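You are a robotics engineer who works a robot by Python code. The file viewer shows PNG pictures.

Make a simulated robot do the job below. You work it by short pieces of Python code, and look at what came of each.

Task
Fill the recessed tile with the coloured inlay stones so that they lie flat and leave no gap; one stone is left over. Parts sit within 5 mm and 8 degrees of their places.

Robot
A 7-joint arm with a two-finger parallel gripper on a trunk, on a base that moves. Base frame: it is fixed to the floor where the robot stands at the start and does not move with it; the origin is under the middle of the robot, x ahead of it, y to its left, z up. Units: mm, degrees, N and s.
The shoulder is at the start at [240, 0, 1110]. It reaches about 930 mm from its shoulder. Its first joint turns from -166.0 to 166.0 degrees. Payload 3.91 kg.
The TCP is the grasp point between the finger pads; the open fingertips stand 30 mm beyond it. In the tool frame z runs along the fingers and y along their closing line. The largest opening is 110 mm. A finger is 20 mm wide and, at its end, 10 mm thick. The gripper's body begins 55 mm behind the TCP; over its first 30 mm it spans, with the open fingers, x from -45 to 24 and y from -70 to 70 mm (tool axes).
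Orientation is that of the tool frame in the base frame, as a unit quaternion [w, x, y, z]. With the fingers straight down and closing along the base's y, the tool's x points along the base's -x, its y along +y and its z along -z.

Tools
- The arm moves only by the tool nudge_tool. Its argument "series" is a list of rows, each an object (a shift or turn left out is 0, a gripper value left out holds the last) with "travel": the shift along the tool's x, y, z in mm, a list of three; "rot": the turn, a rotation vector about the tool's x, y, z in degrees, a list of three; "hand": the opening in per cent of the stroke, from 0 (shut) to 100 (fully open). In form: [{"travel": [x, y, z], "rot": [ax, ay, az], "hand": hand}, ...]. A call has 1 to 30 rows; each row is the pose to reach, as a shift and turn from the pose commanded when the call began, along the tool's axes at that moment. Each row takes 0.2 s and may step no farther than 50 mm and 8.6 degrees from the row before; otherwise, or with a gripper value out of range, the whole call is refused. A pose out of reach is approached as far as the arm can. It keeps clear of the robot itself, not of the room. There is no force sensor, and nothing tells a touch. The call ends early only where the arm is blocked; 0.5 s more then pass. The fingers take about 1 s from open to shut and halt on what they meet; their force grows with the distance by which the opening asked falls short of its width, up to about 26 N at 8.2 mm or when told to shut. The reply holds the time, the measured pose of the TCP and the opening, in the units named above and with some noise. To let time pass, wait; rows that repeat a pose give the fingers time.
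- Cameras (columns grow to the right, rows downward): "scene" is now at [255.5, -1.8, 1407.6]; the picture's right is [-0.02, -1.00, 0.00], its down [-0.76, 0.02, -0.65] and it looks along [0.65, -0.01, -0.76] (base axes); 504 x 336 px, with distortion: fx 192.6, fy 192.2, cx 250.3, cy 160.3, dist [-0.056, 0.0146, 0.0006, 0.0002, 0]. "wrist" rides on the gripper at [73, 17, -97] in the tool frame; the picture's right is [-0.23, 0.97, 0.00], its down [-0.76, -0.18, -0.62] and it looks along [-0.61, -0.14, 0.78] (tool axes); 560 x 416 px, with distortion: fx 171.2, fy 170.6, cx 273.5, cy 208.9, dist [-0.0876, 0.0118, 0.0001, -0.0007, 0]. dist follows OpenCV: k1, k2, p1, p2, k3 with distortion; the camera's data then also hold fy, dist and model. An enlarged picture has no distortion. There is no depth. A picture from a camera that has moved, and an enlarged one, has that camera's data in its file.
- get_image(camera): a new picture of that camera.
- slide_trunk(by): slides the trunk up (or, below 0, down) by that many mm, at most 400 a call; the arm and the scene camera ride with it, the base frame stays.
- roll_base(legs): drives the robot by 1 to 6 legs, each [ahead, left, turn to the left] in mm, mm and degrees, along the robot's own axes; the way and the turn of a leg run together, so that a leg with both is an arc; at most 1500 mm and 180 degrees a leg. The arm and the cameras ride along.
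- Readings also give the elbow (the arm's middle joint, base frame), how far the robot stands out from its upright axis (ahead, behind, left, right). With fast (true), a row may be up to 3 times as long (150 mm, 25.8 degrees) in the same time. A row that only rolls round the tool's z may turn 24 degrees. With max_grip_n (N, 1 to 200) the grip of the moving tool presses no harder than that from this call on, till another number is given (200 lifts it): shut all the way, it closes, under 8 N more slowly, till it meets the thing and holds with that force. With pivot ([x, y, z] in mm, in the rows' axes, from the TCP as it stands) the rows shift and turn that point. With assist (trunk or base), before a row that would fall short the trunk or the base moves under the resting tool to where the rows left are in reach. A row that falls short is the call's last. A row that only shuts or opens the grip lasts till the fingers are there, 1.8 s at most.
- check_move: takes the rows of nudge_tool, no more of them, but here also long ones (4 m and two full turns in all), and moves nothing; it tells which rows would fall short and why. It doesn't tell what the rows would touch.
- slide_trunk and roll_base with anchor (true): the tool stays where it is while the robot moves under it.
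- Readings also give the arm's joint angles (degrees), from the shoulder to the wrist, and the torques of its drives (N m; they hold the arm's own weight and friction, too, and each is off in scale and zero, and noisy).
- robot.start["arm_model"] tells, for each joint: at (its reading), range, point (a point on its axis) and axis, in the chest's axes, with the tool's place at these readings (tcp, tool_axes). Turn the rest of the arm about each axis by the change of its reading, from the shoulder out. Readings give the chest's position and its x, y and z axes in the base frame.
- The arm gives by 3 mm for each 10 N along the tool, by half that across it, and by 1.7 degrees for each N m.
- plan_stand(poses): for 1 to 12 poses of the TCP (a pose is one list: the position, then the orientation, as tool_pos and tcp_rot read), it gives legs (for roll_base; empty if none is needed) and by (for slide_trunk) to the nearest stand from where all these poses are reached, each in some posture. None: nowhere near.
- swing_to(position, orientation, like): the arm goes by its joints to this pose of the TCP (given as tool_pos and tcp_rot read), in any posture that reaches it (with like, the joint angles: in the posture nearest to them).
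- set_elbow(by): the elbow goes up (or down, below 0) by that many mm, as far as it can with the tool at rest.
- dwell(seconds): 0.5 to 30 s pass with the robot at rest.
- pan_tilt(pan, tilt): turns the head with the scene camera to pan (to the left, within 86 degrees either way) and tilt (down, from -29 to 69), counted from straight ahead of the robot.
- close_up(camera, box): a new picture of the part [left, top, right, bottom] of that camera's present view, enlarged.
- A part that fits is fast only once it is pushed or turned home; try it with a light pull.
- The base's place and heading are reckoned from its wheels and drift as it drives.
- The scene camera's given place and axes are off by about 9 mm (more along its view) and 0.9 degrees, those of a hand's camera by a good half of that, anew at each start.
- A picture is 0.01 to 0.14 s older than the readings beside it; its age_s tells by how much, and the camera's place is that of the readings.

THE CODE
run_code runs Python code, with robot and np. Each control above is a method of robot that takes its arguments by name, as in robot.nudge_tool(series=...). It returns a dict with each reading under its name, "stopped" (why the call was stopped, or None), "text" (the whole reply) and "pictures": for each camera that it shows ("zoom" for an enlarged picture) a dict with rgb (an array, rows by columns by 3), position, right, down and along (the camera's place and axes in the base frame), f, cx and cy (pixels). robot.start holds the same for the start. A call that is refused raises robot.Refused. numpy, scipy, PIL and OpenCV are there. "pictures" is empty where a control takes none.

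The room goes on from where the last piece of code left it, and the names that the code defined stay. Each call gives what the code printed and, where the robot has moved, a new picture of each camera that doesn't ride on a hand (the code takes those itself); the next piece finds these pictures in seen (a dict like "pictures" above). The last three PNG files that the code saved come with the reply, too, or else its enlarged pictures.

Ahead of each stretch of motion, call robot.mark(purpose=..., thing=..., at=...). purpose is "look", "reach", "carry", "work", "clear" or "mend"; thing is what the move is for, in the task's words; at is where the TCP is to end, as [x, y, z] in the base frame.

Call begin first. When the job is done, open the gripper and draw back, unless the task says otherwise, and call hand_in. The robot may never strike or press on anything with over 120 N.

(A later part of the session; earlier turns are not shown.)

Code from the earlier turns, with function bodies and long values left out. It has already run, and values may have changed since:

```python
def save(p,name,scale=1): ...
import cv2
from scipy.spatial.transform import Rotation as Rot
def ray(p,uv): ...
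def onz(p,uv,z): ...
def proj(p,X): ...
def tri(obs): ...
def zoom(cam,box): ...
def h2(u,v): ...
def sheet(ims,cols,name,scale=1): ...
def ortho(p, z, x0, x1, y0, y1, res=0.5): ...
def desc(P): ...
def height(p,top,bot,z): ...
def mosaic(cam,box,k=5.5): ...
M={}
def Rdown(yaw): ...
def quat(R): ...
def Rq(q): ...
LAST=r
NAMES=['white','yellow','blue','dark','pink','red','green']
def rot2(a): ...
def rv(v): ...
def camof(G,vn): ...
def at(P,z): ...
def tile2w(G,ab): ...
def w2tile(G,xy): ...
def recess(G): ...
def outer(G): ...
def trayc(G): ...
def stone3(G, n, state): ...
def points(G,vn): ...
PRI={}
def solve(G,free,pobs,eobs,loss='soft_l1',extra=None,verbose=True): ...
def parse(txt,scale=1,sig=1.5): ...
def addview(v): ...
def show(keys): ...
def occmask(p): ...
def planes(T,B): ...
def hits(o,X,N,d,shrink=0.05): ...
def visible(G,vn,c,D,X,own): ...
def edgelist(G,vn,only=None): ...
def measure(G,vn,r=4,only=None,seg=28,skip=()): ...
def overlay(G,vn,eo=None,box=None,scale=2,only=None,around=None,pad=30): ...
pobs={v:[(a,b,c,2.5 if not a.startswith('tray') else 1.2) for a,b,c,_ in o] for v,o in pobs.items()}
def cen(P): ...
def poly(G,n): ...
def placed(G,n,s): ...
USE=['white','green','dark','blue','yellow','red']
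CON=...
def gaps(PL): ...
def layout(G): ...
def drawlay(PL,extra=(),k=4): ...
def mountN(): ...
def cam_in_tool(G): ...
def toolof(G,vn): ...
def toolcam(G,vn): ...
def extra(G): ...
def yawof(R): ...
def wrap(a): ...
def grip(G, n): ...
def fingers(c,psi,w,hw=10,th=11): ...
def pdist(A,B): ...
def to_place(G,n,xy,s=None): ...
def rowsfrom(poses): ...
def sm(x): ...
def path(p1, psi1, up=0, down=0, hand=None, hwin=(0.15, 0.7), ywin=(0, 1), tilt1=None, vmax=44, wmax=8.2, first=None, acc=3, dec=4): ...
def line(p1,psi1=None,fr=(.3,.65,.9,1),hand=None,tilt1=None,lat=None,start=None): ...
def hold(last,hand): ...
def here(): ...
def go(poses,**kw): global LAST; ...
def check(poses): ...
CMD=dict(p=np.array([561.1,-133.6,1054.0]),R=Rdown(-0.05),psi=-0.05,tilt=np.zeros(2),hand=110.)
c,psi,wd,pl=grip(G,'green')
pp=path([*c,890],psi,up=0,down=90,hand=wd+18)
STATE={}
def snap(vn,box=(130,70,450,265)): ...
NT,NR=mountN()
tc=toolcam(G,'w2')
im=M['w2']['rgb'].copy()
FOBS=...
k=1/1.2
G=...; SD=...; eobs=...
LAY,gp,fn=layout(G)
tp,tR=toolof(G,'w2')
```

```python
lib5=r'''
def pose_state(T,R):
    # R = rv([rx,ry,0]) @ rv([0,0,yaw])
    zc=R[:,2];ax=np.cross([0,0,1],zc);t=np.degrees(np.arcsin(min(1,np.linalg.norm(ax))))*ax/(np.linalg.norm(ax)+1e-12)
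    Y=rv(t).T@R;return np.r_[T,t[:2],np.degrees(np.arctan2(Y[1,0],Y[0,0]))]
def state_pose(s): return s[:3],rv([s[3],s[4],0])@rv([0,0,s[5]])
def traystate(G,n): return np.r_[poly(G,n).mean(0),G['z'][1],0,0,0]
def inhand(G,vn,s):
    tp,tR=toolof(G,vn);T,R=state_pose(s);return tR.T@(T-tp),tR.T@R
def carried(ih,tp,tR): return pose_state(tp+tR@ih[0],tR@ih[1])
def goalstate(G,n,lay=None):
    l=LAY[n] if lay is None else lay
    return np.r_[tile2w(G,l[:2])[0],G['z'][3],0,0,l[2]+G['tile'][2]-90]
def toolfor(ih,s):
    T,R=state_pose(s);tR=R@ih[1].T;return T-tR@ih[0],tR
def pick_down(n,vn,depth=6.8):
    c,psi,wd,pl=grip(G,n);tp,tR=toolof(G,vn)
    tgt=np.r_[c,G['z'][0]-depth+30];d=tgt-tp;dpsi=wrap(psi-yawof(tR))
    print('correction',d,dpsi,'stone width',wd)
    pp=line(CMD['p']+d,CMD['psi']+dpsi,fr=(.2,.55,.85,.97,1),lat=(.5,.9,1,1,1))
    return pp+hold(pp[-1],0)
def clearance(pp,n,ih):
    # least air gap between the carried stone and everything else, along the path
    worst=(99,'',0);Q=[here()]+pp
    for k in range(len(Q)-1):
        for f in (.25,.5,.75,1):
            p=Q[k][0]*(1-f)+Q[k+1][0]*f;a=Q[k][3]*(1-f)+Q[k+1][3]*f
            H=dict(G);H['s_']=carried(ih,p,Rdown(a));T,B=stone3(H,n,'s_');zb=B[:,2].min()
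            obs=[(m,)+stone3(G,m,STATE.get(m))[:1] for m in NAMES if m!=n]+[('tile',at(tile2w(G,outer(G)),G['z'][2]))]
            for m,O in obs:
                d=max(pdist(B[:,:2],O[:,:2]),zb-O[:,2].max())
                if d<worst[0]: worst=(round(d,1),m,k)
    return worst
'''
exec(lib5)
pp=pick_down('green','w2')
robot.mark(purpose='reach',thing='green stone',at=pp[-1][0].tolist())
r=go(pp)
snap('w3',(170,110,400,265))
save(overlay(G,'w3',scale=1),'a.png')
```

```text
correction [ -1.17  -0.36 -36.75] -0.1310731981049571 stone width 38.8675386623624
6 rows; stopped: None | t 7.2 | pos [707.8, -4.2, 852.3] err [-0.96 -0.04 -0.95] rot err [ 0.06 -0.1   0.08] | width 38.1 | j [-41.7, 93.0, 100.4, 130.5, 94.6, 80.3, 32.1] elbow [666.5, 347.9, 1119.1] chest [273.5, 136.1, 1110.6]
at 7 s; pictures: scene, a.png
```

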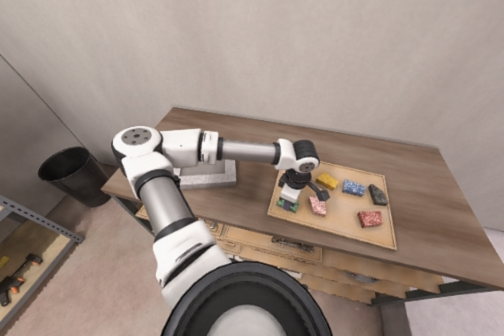

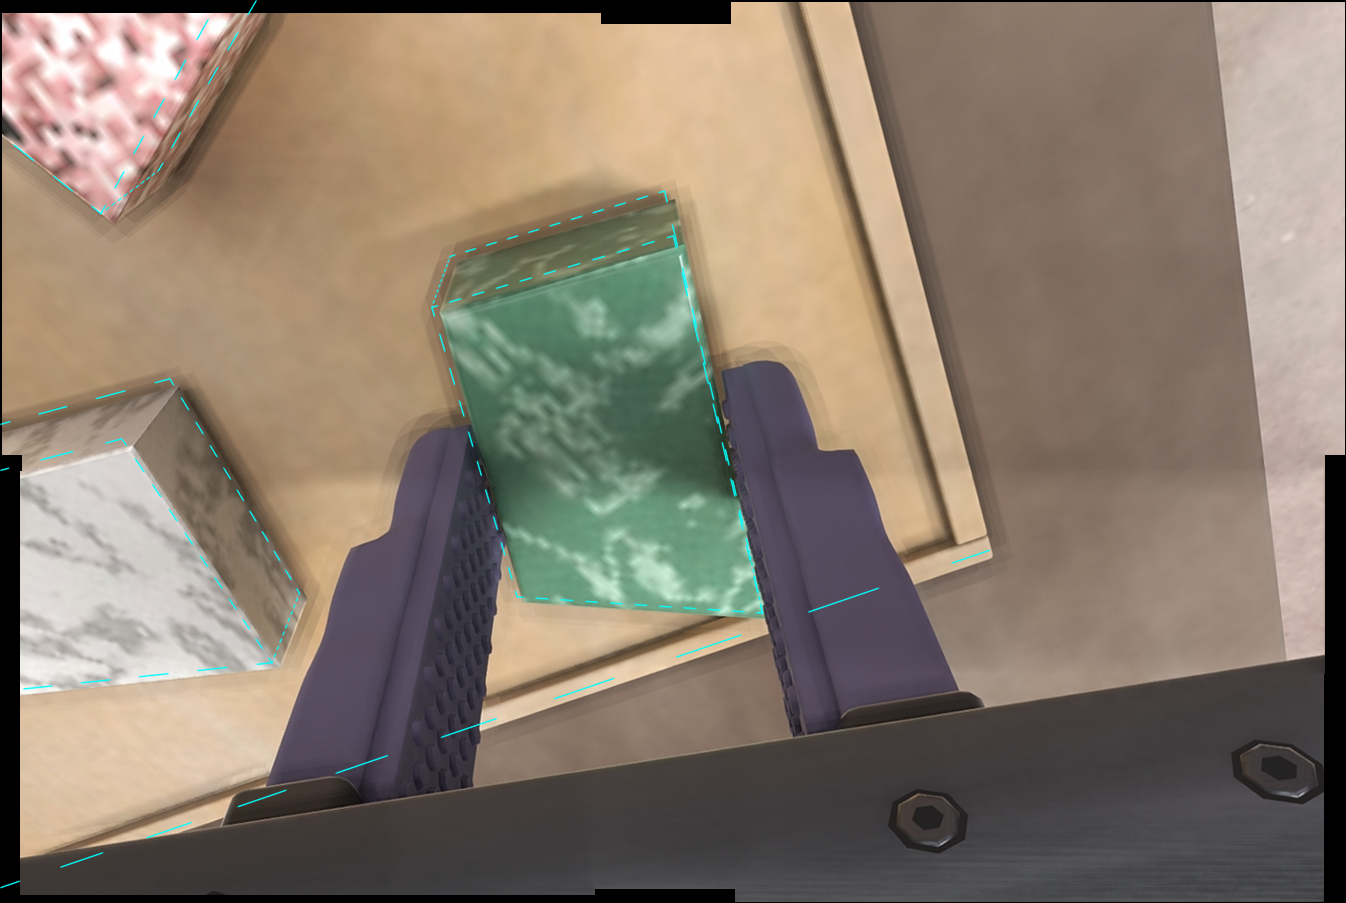

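```python
lib6=r'''
def newstate(vn,n,s0,sd=(3,3,2,2,2,3)):
    k='s_%s_%s'%(n,vn);G[k]=np.array(s0,float);PRI[k]=(G[k].copy(),np.array(sd,float));M[vn]['state'][n]=k;return k
def fitview(vn,free=(),rs=(14,7,4,3),only=None):
    global G,SD
    for r_ in rs:
        e=measure(G,vn,r_,seg=50,only=only)
        e2=[(*o[:5],o[5]*max(1,r_/3.5)) for o in e]
        G,sd=solve(G,['v_'+vn]+list(free),{},{vn:e2},verbose=(r_==rs[-1]))
    eobs[vn]=e;SD.update(sd)
    tp,tR=toolof(G,vn);c=M[vn]['cmd']
    print(vn,'view corr',G['v_'+vn],'| tool-cmd',tp-c['p'],np.degrees(Rot.from_matrix(tR@c['R'].T).as_rotvec()))
def carry_plan(n,ih,err,zb,up=60,down=45,lay=None):
    s=goalstate(G,n,lay);s[2]=zb;tp,tR=toolfor(ih,s)
    want=grip(G,n)[3];psi=want+wrap(yawof(tR)-want)
    return path(tp-err,psi,up=up,down=down)
'''
exec(lib6)
k=newstate('w3','green',traystate(G,'green'),(1,1,.3,.5,.5,2))
fitview('w3',[k]);print(G[k],traystate(G,'green'))
IH=inhand(G,'w3',G[k]);print(IH[0],'grip depth',30-(IH[0][2]-(G['z'][0]-G['z'][1])))
save(overlay(G,'w3',eobs['w3'],scale=1),'a.png')
pp=carry_plan('green',IH,np.array([-1,0,-.5]),G['z'][2]+10,up=70,down=45)
for q in pp: print(q[0],round(q[3],1))
print(clearance(pp,'green',IH),check(pp))
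```

```text
rms {'w3': (0.92, 50)}
w3 view corr [ 0.   -1.54  0.3  -0.08  0.06 -0.03] | tool-cmd [-1.44  0.42 -0.02] [ 0.04 -0.04  0.13]
[706.9   -4.39 809.63  -0.12  -0.03  -0.25] [706.81  -4.19 809.48   0.     0.     0.  ]
[ 0.82  0.03 43.59] grip depth 6.566417000101424
[708.85  -4.01 861.26] 58.9
[711.11   0.01 877.27] 59.4
[727.06  28.27 898.33] 62.9
[747.92  65.26 908.3 ] 67.5
[769.23 103.04 913.38] 72.3
[790.66 141.03 915.57] 77.0
[812.12 179.06 915.14] 81.8
[833.47 216.91 910.98] 86.5
[848.69 243.9  901.08] 89.9
[852.55 250.75 889.07] 90.8
[852.68 250.98 883.06] 90.8
(np.float64(10.4), 'tile', 10) every row is in reach
at 7 s; pictures: scene, a.png
```

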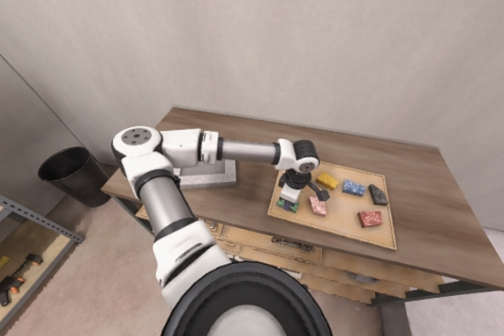

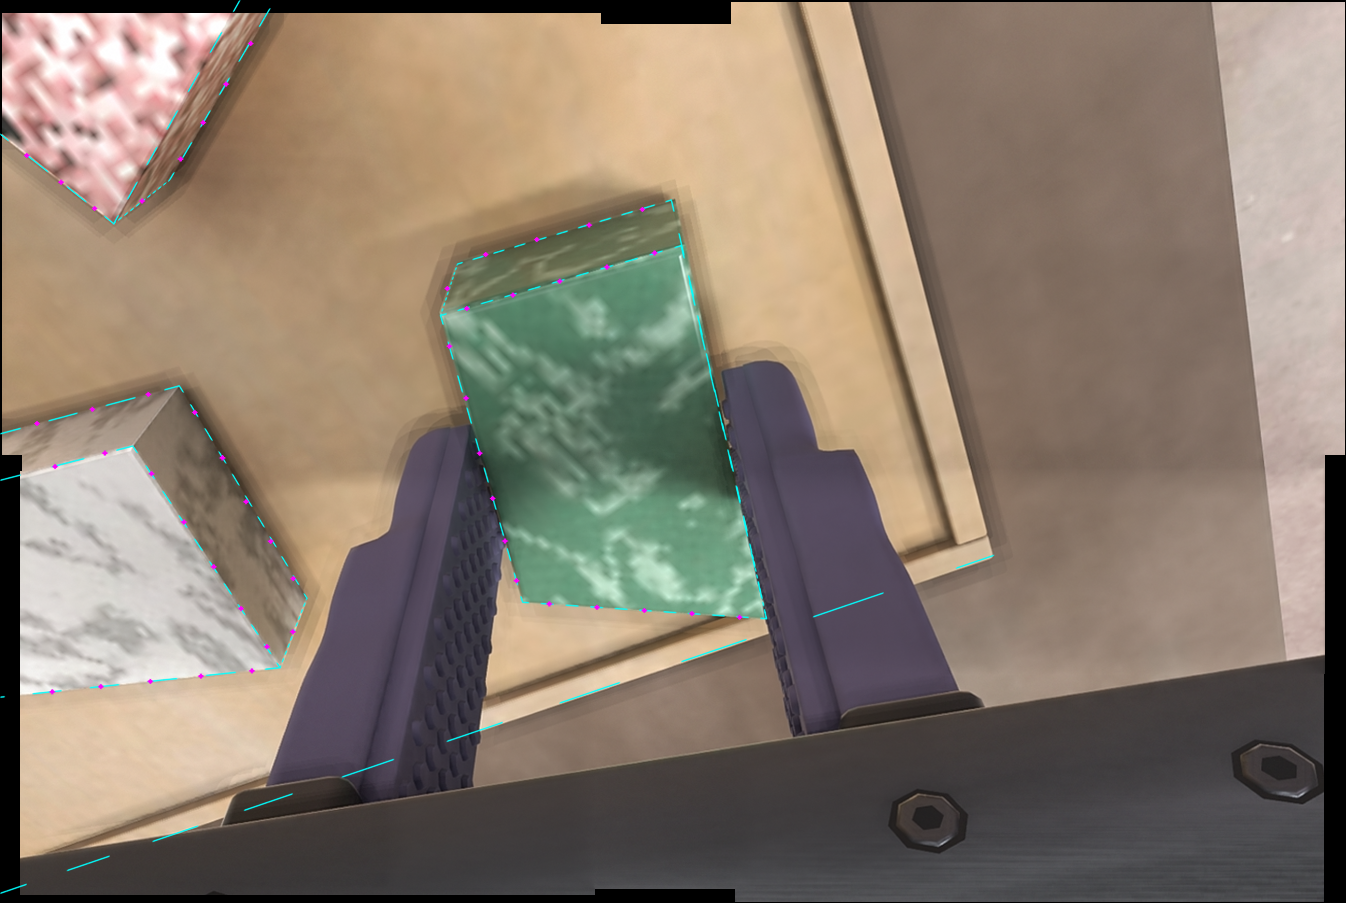

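```python
def addview(v):
    G['v_'+v]=np.zeros(6);PRI['v_'+v]=(np.zeros(6),np.array([.7,.7,.7,.1,.1,.1]))
for v in M: PRI['v_'+v]=(np.zeros(6),np.array([.7,.7,.7,.1,.1,.1]))
gs=goalstate(G,'green')
robot.mark(purpose='carry',thing='green stone',at=toolfor(IH,gs)[0].tolist())
r=go(pp)
snap('w4',(100,50,470,270))
k=newstate('w4','green',carried(IH,*toolof(G,'w4')))
save(overlay(G,'w4',scale=0.8),'a.png')
```

```text
11 rows; stopped: None | t 9.8 | pos [851.5, 252.6, 882.9] err [-1.18  1.62 -0.16] rot err [-0.16 -0.   -0.13] | width 38.4 | j [-66.1, 95.0, 96.0, 105.5, 86.6, 82.8, 50.4] elbow [551.4, 451.2, 1130.6] chest [273.3, 136.8, 1103.2]
at 10 s; pictures: scene, a.png
```

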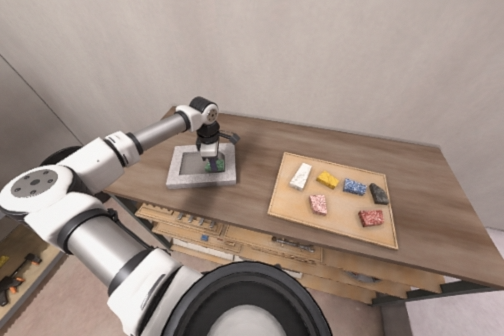

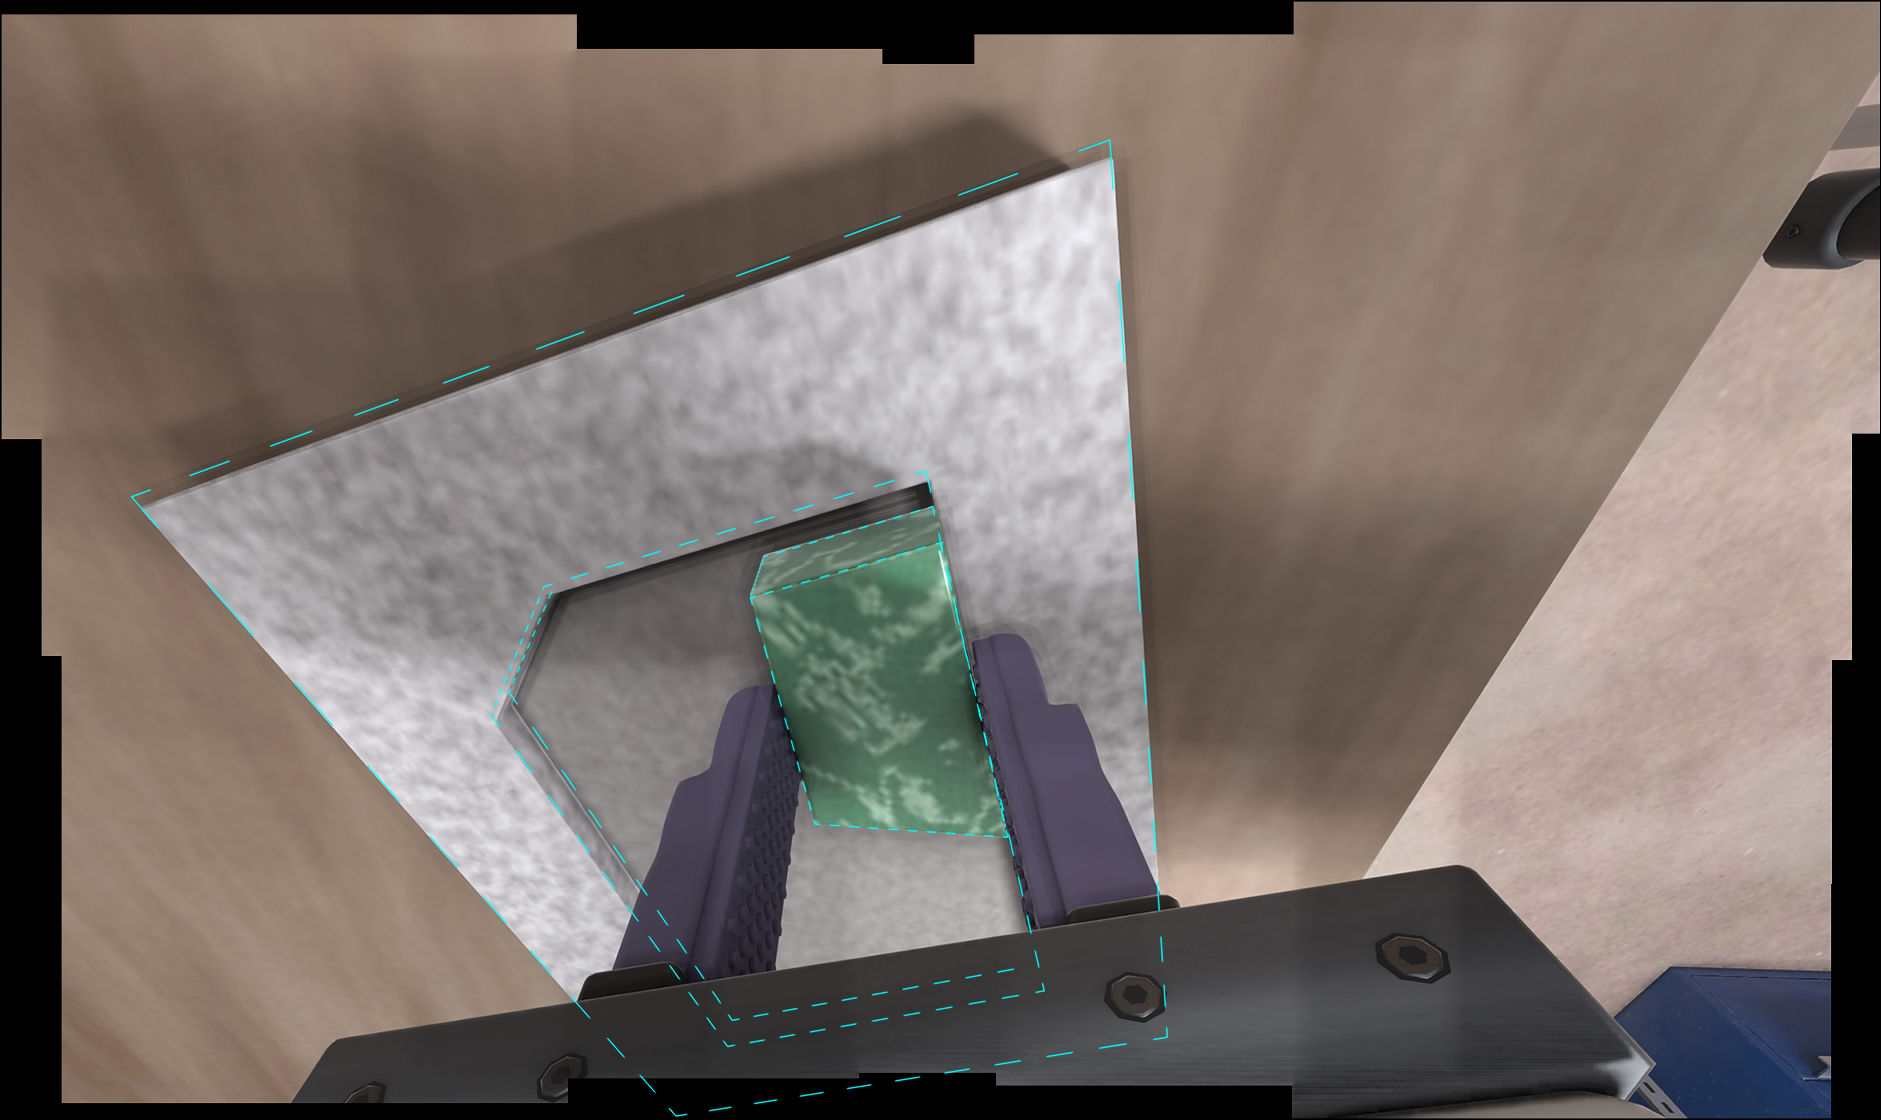

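```python
pobs['w4']=parse("""out t3 1112 158 t2 141 509
rec t4 929 481 t3 551 595 t2 496 722""",0.8,3)
M['s3']=mosaic('scene',[155,130,405,255]);addview('s3');M['s3']['state']={'green':'s_green_w4'}
def reprior(vn,k):
    G[k]=carried(IH,*toolof(G,vn));PRI[k]=(G[k].copy(),PRI[k][1])
G,SD=solve(G,[k for k in G],pobs,eobs,extra=extra)
reprior('w4','s_green_w4')
save(overlay(G,'s3',scale=3,box=[0,0,560,340]),'b.png')
save(overlay(G,'w4',scale=1.6,box=[500,500,1500,1250]),'a.png')
show(['tile','rec','rim','z','v_w4'])
```

```text
rms {'s0': (0.63, 222), 's1': (0.63, 179), 's2': (0.44, 102), 'w0': (0.73, 138), 'w1': (0.73, 239), 'w2': (0.82, 116), 'w3': (0.83, 50), 'w4': (0.23, 10)}
tile [822.88 390.89   3.58] +- [0.79 0.84 0.11]
rec [171.75 116.16  25.04  30.54] +- [0.35 0.27 0.57 0.52]
rim [39.44 39.43 39.32 39.56] +- [0.12 0.15 0.12 0.18]
z [829.15 808.98 828.57 817.29 799.82 811.2 ] +- [0.44 0.45 0.53 0.55 0.56 0.7 ]
v_w4 [ 0.16 -0.35 -0.21 -0.02  0.   -0.02] +- [0.59 0.58 0.49 0.1  0.09 0.08]
at 10 s; pictures: b.png, a.png
```

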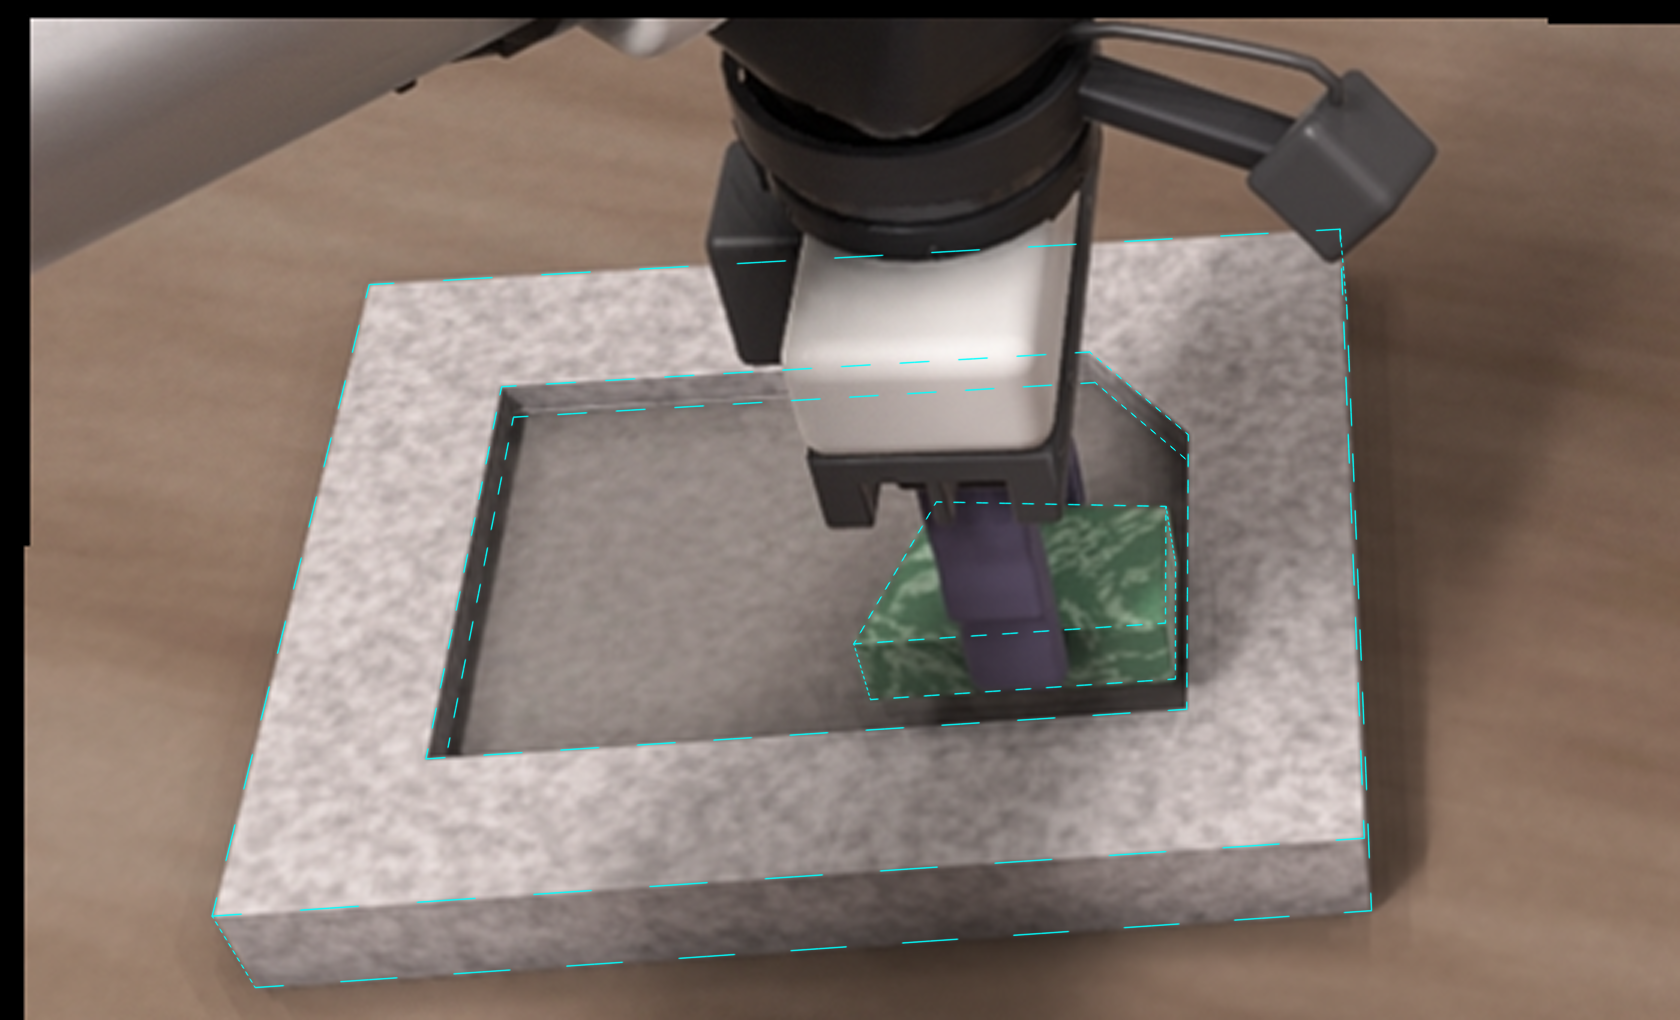

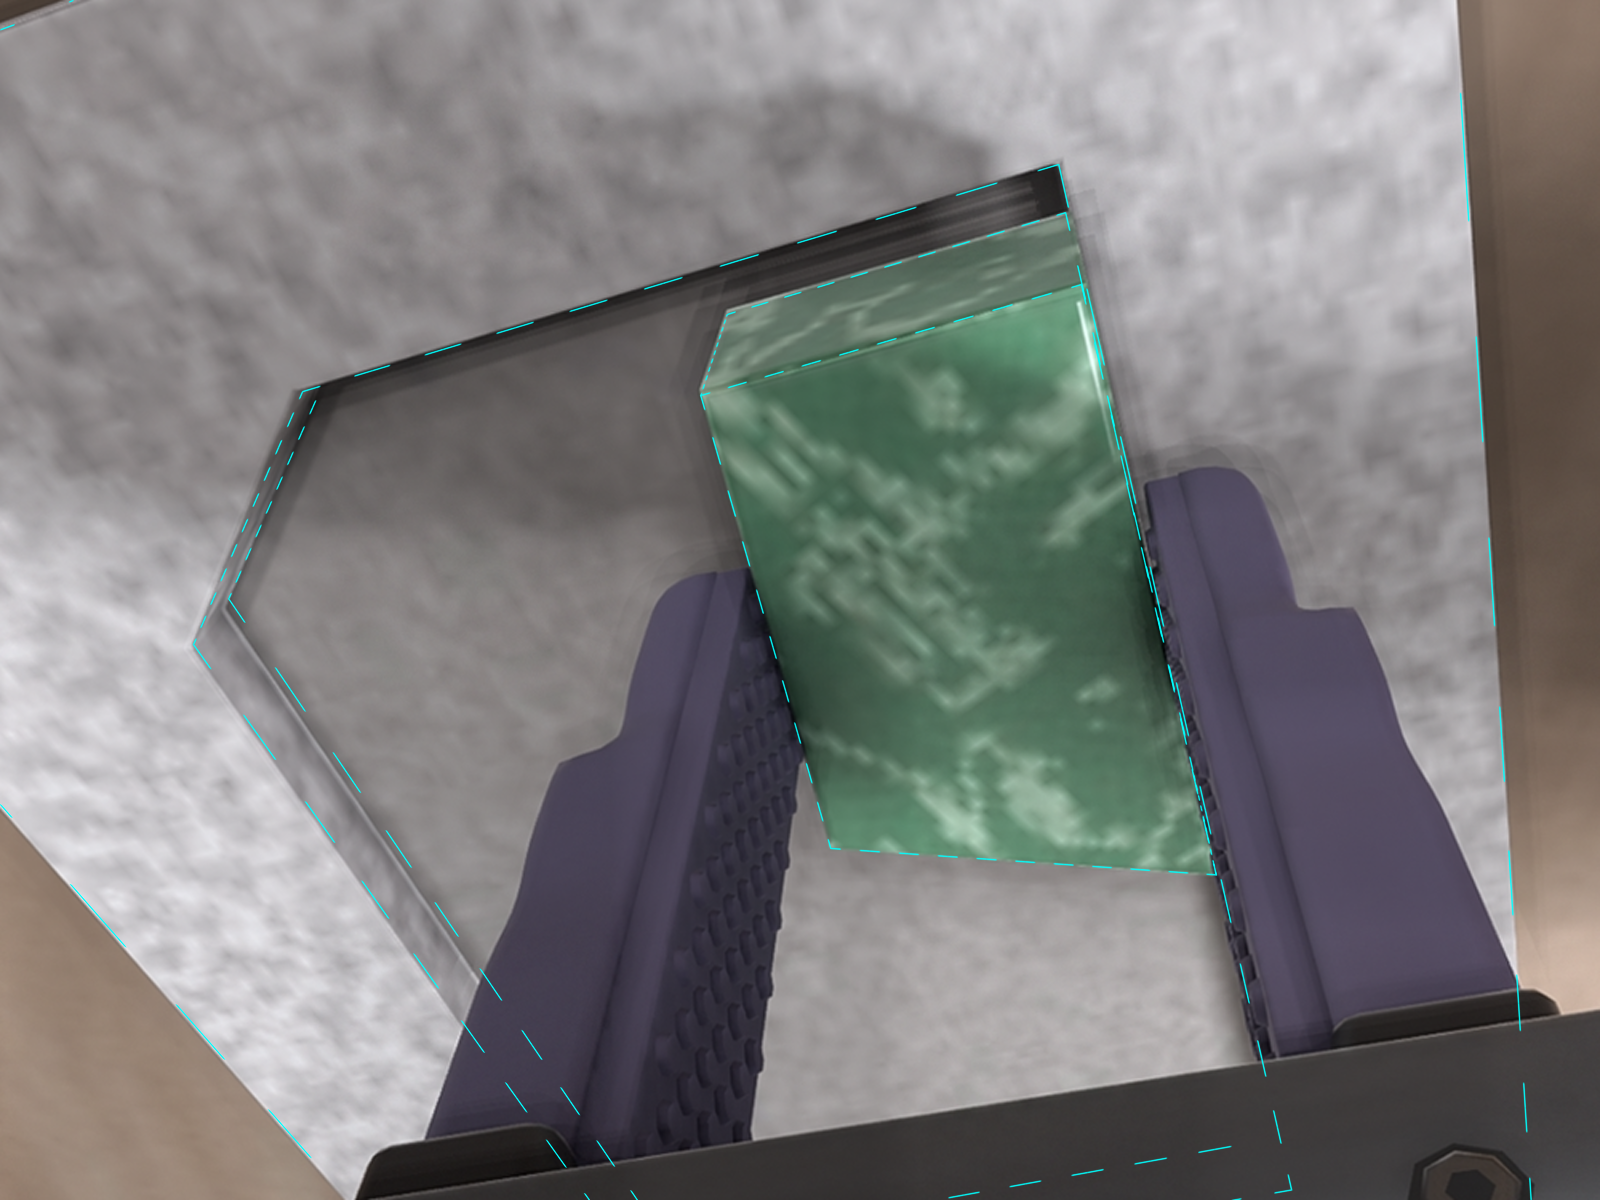

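```python
def wallview(vn,i,s0=0.0,s1=1.0,zr=(-18,4),k=20):
    c=camof(G,vn);r=tile2w(G,recess(G));A,B=r[i],r[(i+1)%5];L=np.linalg.norm(B-A)
    s=np.linspace(s0,s1,int(L*(s1-s0)*8));z=G['z'][2]+np.arange(zr[1],zr[0],-1/k)
    X=np.zeros((len(z),len(s),3));X[...,:2]=A+s[:,None]*(B-A);X[...,2]=z[:,None]
    uv=proj(c,X.reshape(-1,3)).astype(np.float32).reshape(len(z),len(s),2)
    im=cv2.remap(c['rgb'],uv[...,0],uv[...,1],cv2.INTER_CUBIC)
    for d in range(0,18,2):
        y=int((zr[1]+d)*k);cv2.line(im,(0,y),(15,y),(0,255,255));cv2.putText(im,str(d),(18,y+4),0,0.45,(0,255,255))
    return im
sheet([wallview('w4',1,0.55,1),wallview('s3',1,0,0.45),wallview('w1',1,0,0.45),wallview('w1',0,0.4,1),wallview('w0',0,0.4,1),wallview('w0',1,0,.45)],3,'a.png')
save(M['w4']['rgb'][820:1120,590:820],'b.png',4)
```

```text
at 10 s; pictures: a.png, b.png
```

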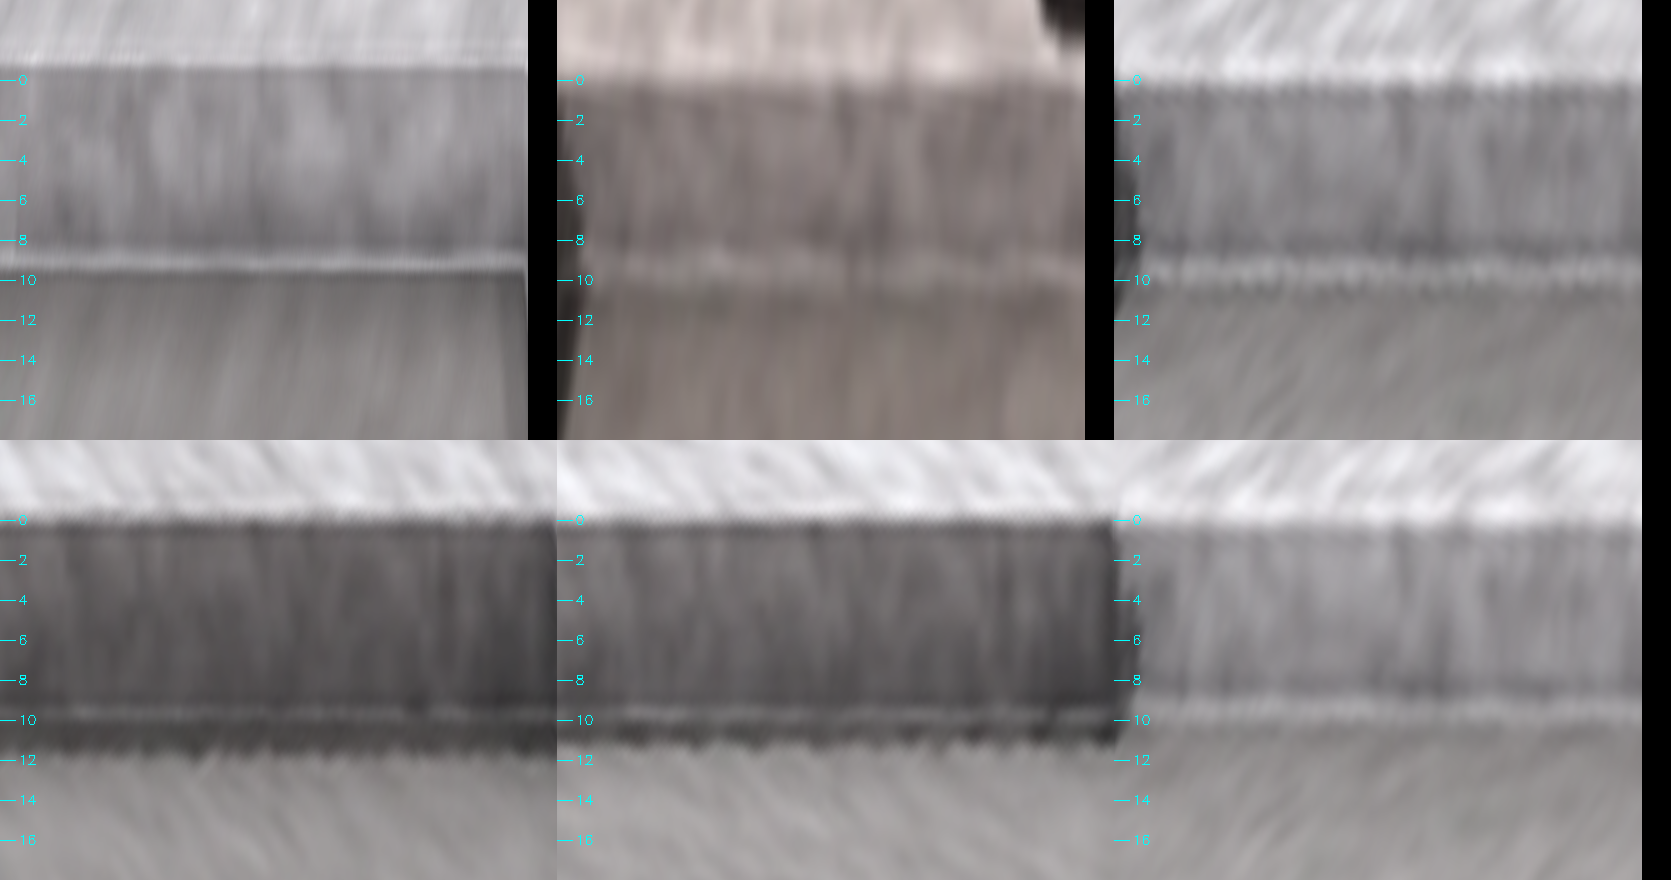

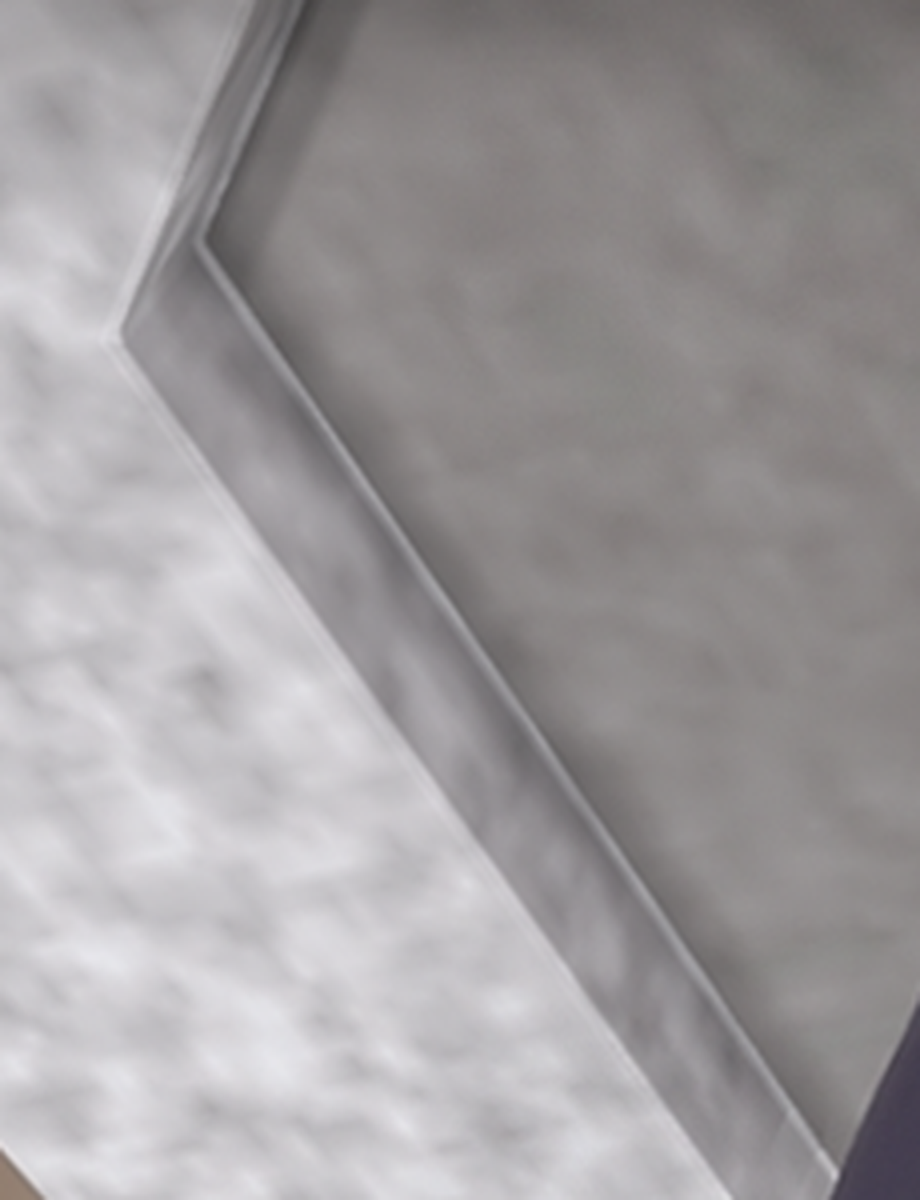

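```python
_measure=measure
def measure(G,vn,*a,**kw): return [o for o in _measure(G,vn,*a,**kw) if 'rec_b' not in (o[0],o[2])]
eobs={v:[o for o in e if 'rec_b' not in (o[0],o[2])] for v,e in eobs.items()}
pobs={v:[o for o in e if o[0]!='rec_b'] for v,e in pobs.items()}
_extra=extra
TIES=[('w3','s_green_w3','w4','s_green_w4')]
def extra(G):
    out=list(_extra(G))+[(G['z'][2]-G['z'][3]-10)/.05]
    for v1,k1,v2,k2 in TIES:
        a=inhand(G,v1,G[k1]);b=inhand(G,v2,G[k2]);out+=list((a[0]-b[0])/.15)+list(np.degrees(Rot.from_matrix(a[1].T@b[1]).as_rotvec())/.2)
    return np.array(out)
G['z'][3]=G['z'][2]-10
M['s3']['occ']=[np.array([(0,0),(1110,0),(1440,100),(1440,170),(1335,270),(1110,200),(1085,510),(1040,525),(1072,690),(970,692),(915,500),(875,530),(820,530),(780,368),(735,368),(700,240),(720,60),(0,290)])/3]
BR=(np.array([(575,1003),(585,975),(672,961),(690,985)])/.8,np.array([(1064,925),(1072,905),(1172,894),(1181,910)])/.8)
M['w4']['occ']=list(BR)
for it in range(2):
    eobs['w4']=measure(G,'w4',4,seg=50);eobs['s3']=measure(G,'s3',3)
    G,SD=solve(G,[k for k in G],pobs,eobs,extra=extra)
show(['m_wrist','fing','tile','rec','rim','z','v_w4','s_green_w4'])
LAY,gp,fn=layout(G);print(gp,np.abs(fn).max(),fn.std())
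def intile(G,n,k):
    T,B=stone3(G,n,k);return w2tile(G,B)
def report(n,k,vn=None):
    PLx={m:(intile(G,m,STATE[m]) if m in STATE else placed(G,m,LAY[m])) for m in USE};PLx[n]=intile(G,n,k);PLx['rec']=recess(G)
    s=G[k];print(n,'off from layout (a,b,turn)',w2tile(G,s[:2])[0]-LAY[n][:2],round(wrap(s[5]-(G['tile'][2]-90)-LAY[n][2]),2),'bottom over floor',round(s[2]-G['z'][3],2),'tilt',s[3:5])
    for c,g in zip(CON,gaps(PLx)):
        if n in(c[0],c[2]): print('   ',c,g,'' if all(x in STATE or x in(n,'rec') for x in(c[0],c[2])) else '(not laid yet)')
report('green','s_green_w4')
tp,tR=toolof(G,'w4');print('tool-cmd',tp-CMD['p'],np.degrees(Rot.from_matrix(tR@CMD['R'].T).as_rotvec()))
save(overlay(G,'w4',eobs['w4'],scale=1.1,box=[150,150,1600,1300]),'a.png')
```

```text
rms {'s0': (0.56, 214), 's1': (0.5, 173), 's2': (0.42, 101), 's3': (0.46, 134), 'w0': (0.55, 124), 'w1': (0.63, 225), 'w2': (0.83, 116), 'w3': (0.86, 50), 'w4': (0.74, 63)}
rms {'s0': (0.56, 214), 's1': (0.51, 173), 's2': (0.42, 101), 's3': (0.46, 134), 'w0': (0.56, 124), 'w1': (0.62, 225), 'w2': (0.83, 116), 'w3': (0.87, 50), 'w4': (0.79, 64)}
m_wrist [-2.49  1.88 -4.19  0.06  0.32  0.07 -0.01] +- [0.23 0.21 0.57 0.06 0.08 0.08 0.05]
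fing [9.51 0.67] +- [0.14 0.2 ]
tile [822.98 390.77   3.61] +- [0.73 0.77 0.1 ]
rec [171.73 116.17  25.38  30.21] +- [0.33 0.23 0.16 0.19]
rim [39.27 39.25 39.34 39.49] +- [0.11 0.08 0.09 0.12]
z [828.96 808.77 828.26 818.26 799.52 810.96] +- [0.4  0.4  0.46 0.46 0.48 0.68]
v_w4 [ 0.13 -0.27 -0.84 -0.03 -0.06  0.05] +- [0.56 0.56 0.39 0.06 0.07 0.06]
s_green_w4 [850.76 252.33 838.87  -0.81  -0.6   31.19] +- [0.59 0.6  0.43 0.13 0.33 0.18]
[1.15 1.71] 0.2618113765848329 0.12562687905561423
green off from layout (a,b,turn) [-0.32 -0.92] -0.42 bottom over floor 20.61 tilt [-0.81 -0.6 ]
    ('green', 1, 'rec', 3) [1.56 1.51] 
    ('green', 2, 'rec', 4) [0.06 0.53] 
    ('dark', 3, 'green', 0) [2.9  2.49] (not laid yet)
    ('red', 1, 'green', 3) [2.06 1.42] (not laid yet)
    ('blue', 1, 'green', 0) [2.63 2.5 ] (not laid yet)
tool-cmd [-1.94  2.56 -0.7 ] [-0.2  -0.01 -0.11]
at 10 s; pictures: a.png
```

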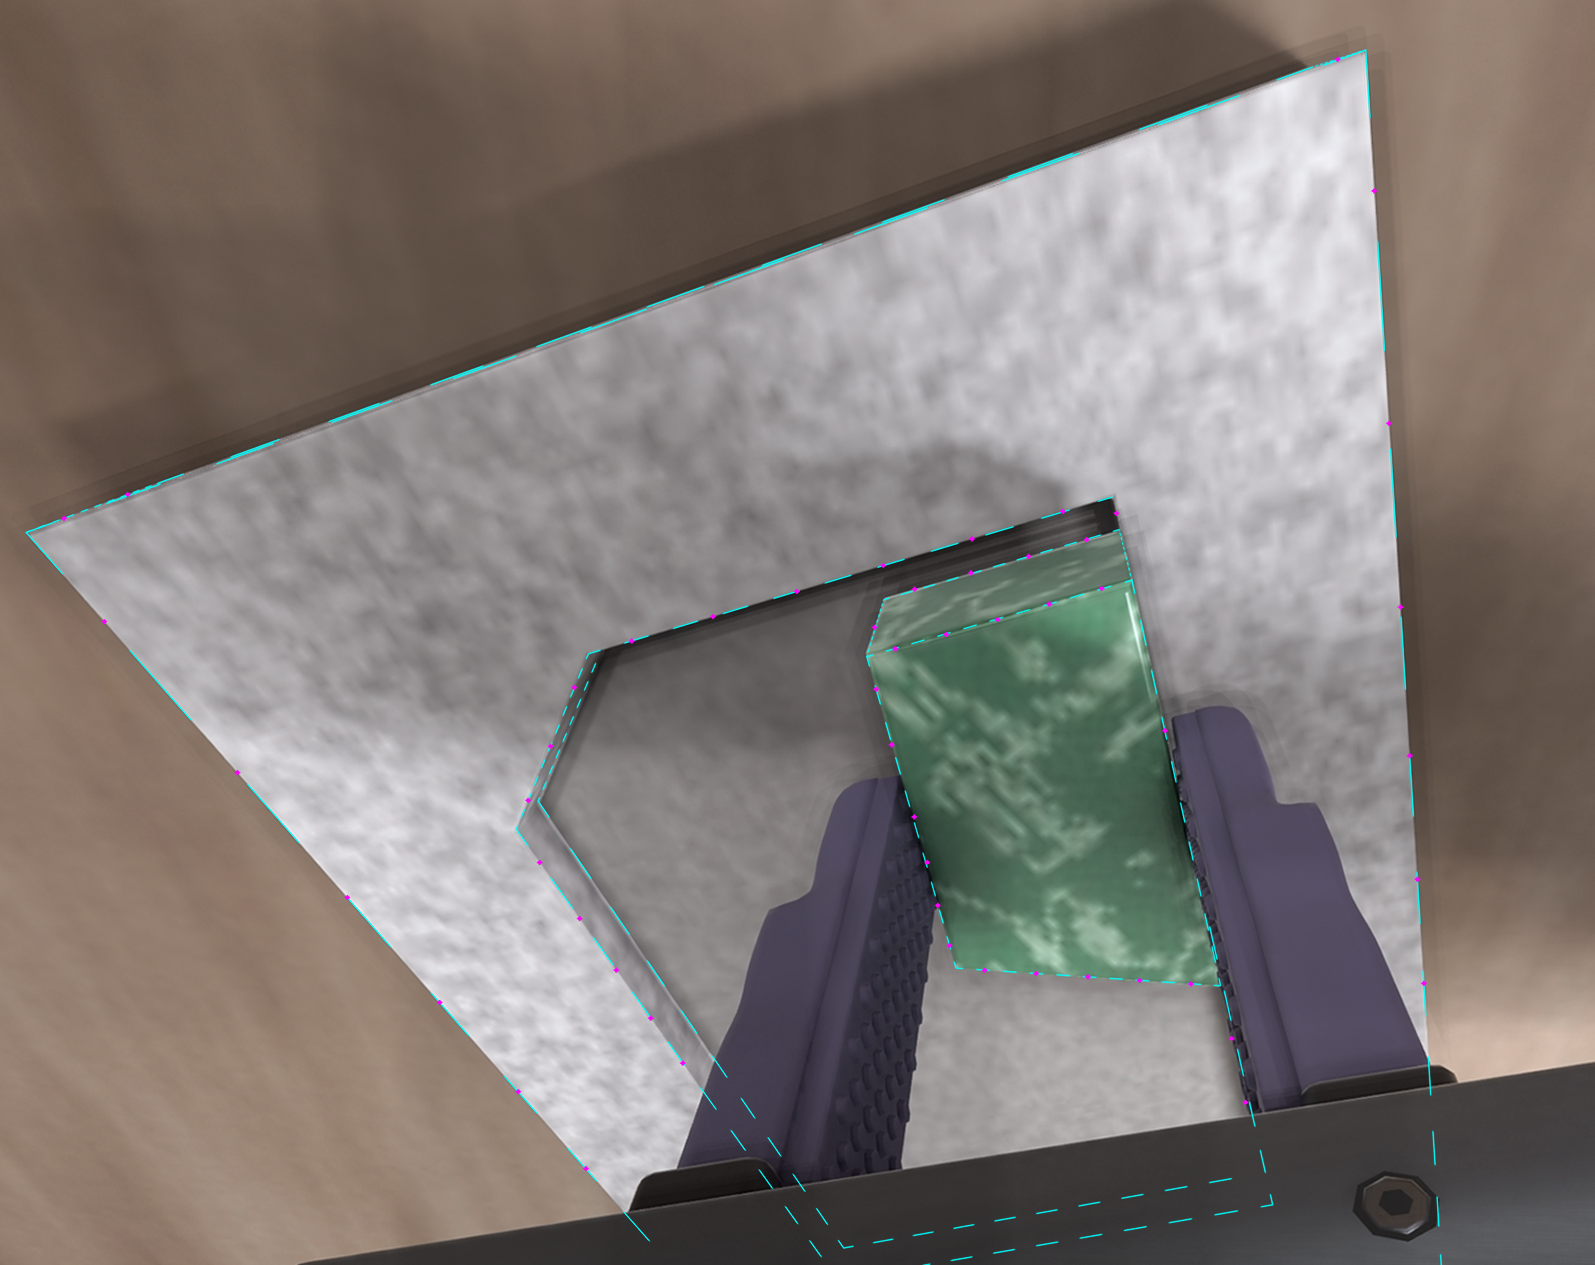

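```python
lib7=r'''
def tilevec(G,ab): return tile2w(G,ab)[0]-tile2w(G,[0,0])[0]
def place_down(n,vn,k,bias=(0,0),entry=(0,0),zb=0.2,turn=0,level=0.0,fr=(.1,.3,.55,.78,.93,1),lat=(.6,1,1,1,1,1),ent=(1,1,1,.6,.1,0)):
    # bias: final offset from the layout (tile axes); entry: extra offset while the stone enters
    s=G[k];ih=inhand(G,vn,s);tp,tR=toolof(G,vn)
    g=goalstate(G,n,LAY[n]+[*bias,turn]);g[2]+=zb;g[3:5]=s[3:5]*(1-level)
    gp_,gR=toolfor(ih,g);d=gp_-tp;dr=np.degrees(Rot.from_matrix(gR@tR.T).as_rotvec())
    print('move',d,'turn',dr)
    pp=line(CMD['p']+d,CMD['psi']+dr[2],fr=fr,lat=lat,tilt1=CMD['tilt']+dr[:2]);e=np.r_[tilevec(G,entry),0]
    return [(q[0]+e*w_*l_,*q[1:]) for q,w_,l_ in zip(pp,ent,lat)]
def cmdtool(vn0):
    # the tool's pose expected from the commanded move since view vn0
    tp,tR=toolof(G,vn0);c=M[vn0]['cmd'];return tp+CMD['p']-c['p'],CMD['R']@c['R'].T@tR
def seedview(vn,vn0):
    tp,tR=cmdtool(vn0);a,aR=toolof(G,vn);G['v_'+vn][3:]+=np.degrees(Rot.from_matrix(tR@aR.T).as_rotvec());a,aR=toolof(G,vn);G['v_'+vn][:3]+=tp-a
def brackets(vn,wd):
    tc=toolcam(G,vn);M[vn]['occ']=[cv2.convexHull(proj(tc,[[x,s*(wd/2+y),z] for x in(-14,14) for y in(2,27) for z in(-38,-58)]).astype(np.int32)).reshape(-1,2) for s in(1,-1)]
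def heldview(vn,n,vn0,k0,box=(100,50,470,270),tie=True,rs=(12,6,4,3)):
    snap(vn,box);ih=inhand(G,vn0,G[k0])
    k='s_%s_%s'%(n,vn);M[vn]['state'][n]=k;G[k]=carried(ih,*toolof(G,vn))
    global G_
    for r_ in rs:
        G[k]=carried(ih,*toolof(G,vn))
        e=measure(G,vn,r_,seg=50,only=[m for m in NAMES+['rec','out'] if m!=n])
        H,_=solve(G,['v_'+vn],{},{vn:[(*o[:5],o[5]*max(1,r_/3.5)) for o in e]},verbose=False);G.update(H)
    newstate(vn,n,carried(ih,*toolof(G,vn)),(.5,.5,.3,.4,.4,.5))
    fitview(vn,[k],rs=(6,4,3));PRI[k]=(G[k].copy(),np.array([3,3,2,2,2,3.]))
    ih2=inhand(G,vn,G[k]);print('in-hand change',ih2[0]-ih[0],np.degrees(Rot.from_matrix(ih2[1]@ih[1].T).as_rotvec()))
    if tie: TIES.append((vn0,k0,vn,k))
    return k
'''
exec(lib7)
print(G['s_green_w3'])
pp=place_down('green','w4','s_green_w4',bias=(.25,-.25),entry=(-.8,.8),zb=0.3,level=0.4)
for q in pp: print(q[0],q[3],q[4])
robot.mark(purpose='carry',thing='green stone',at=pp[-1][0].tolist())
r=go(pp)
k=heldview('w5','green','w4','s_green_w4',tie=False)
report('green',k)
save(overlay(G,'w5',eobs['w5'],scale=1.1,box=[150,150,1600,1300]),'a.png')
```

```text
[706.87  -3.8  809.56  -0.56  -0.2   -0.43]
move [  0.88  -0.77 -20.3 ] turn [0.32 0.24 0.42]
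[853.66 251.03 881.03] 91.03254829049713 [0.19 0.15]
[854.32 251.06 876.97] 91.19879548444953 [0.32 0.24]
[854.32 251.06 871.89] 91.19879548444953 [0.32 0.24]
[854.02 250.72 867.22] 91.19879548444953 [0.32 0.24]
[853.64 250.3  864.18] 91.19879548444953 [0.32 0.24]
[853.57 250.21 862.76] 91.19879548444953 [0.32 0.24]
6 rows; stopped: None | t 11.4 | pos [853.1, 251.6, 864.0] err [-0.47  1.39  1.24] rot err [ 0.01 -0.4  -0.07] | width 38.4 | j [-65.4, 93.8, 97.9, 105.2, 88.6, 81.5, 49.4] elbow [554.2, 450.0, 1124.4] chest [273.1, 136.8, 1103.2]
rms {'w5': (0.54, 61)}
w5 view corr [-0.53 -0.7  -0.41  0.06 -0.07 -0.02] | tool-cmd [-1.44  1.78  0.91] [-0.02 -0.35 -0.04]
in-hand change [ 0.19  0.21 -0.46] [-0.16  0.18 -0.14]
green off from layout (a,b,turn) [1.13 0.25] 0.2 bottom over floor 2.36 tilt [-0.48 -0.54]
    ('green', 1, 'rec', 3) [ 0.28 -0.14] 
    ('green', 2, 'rec', 4) [1.56 1.28] 
    ('dark', 3, 'green', 0) [1.28 1.31] (not laid yet)
    ('red', 1, 'green', 3) [2.86 2.7 ] (not laid yet)
    ('blue', 1, 'green', 0) [1.47 1.46] (not laid yet)
at 11 s; pictures: scene, a.png
```

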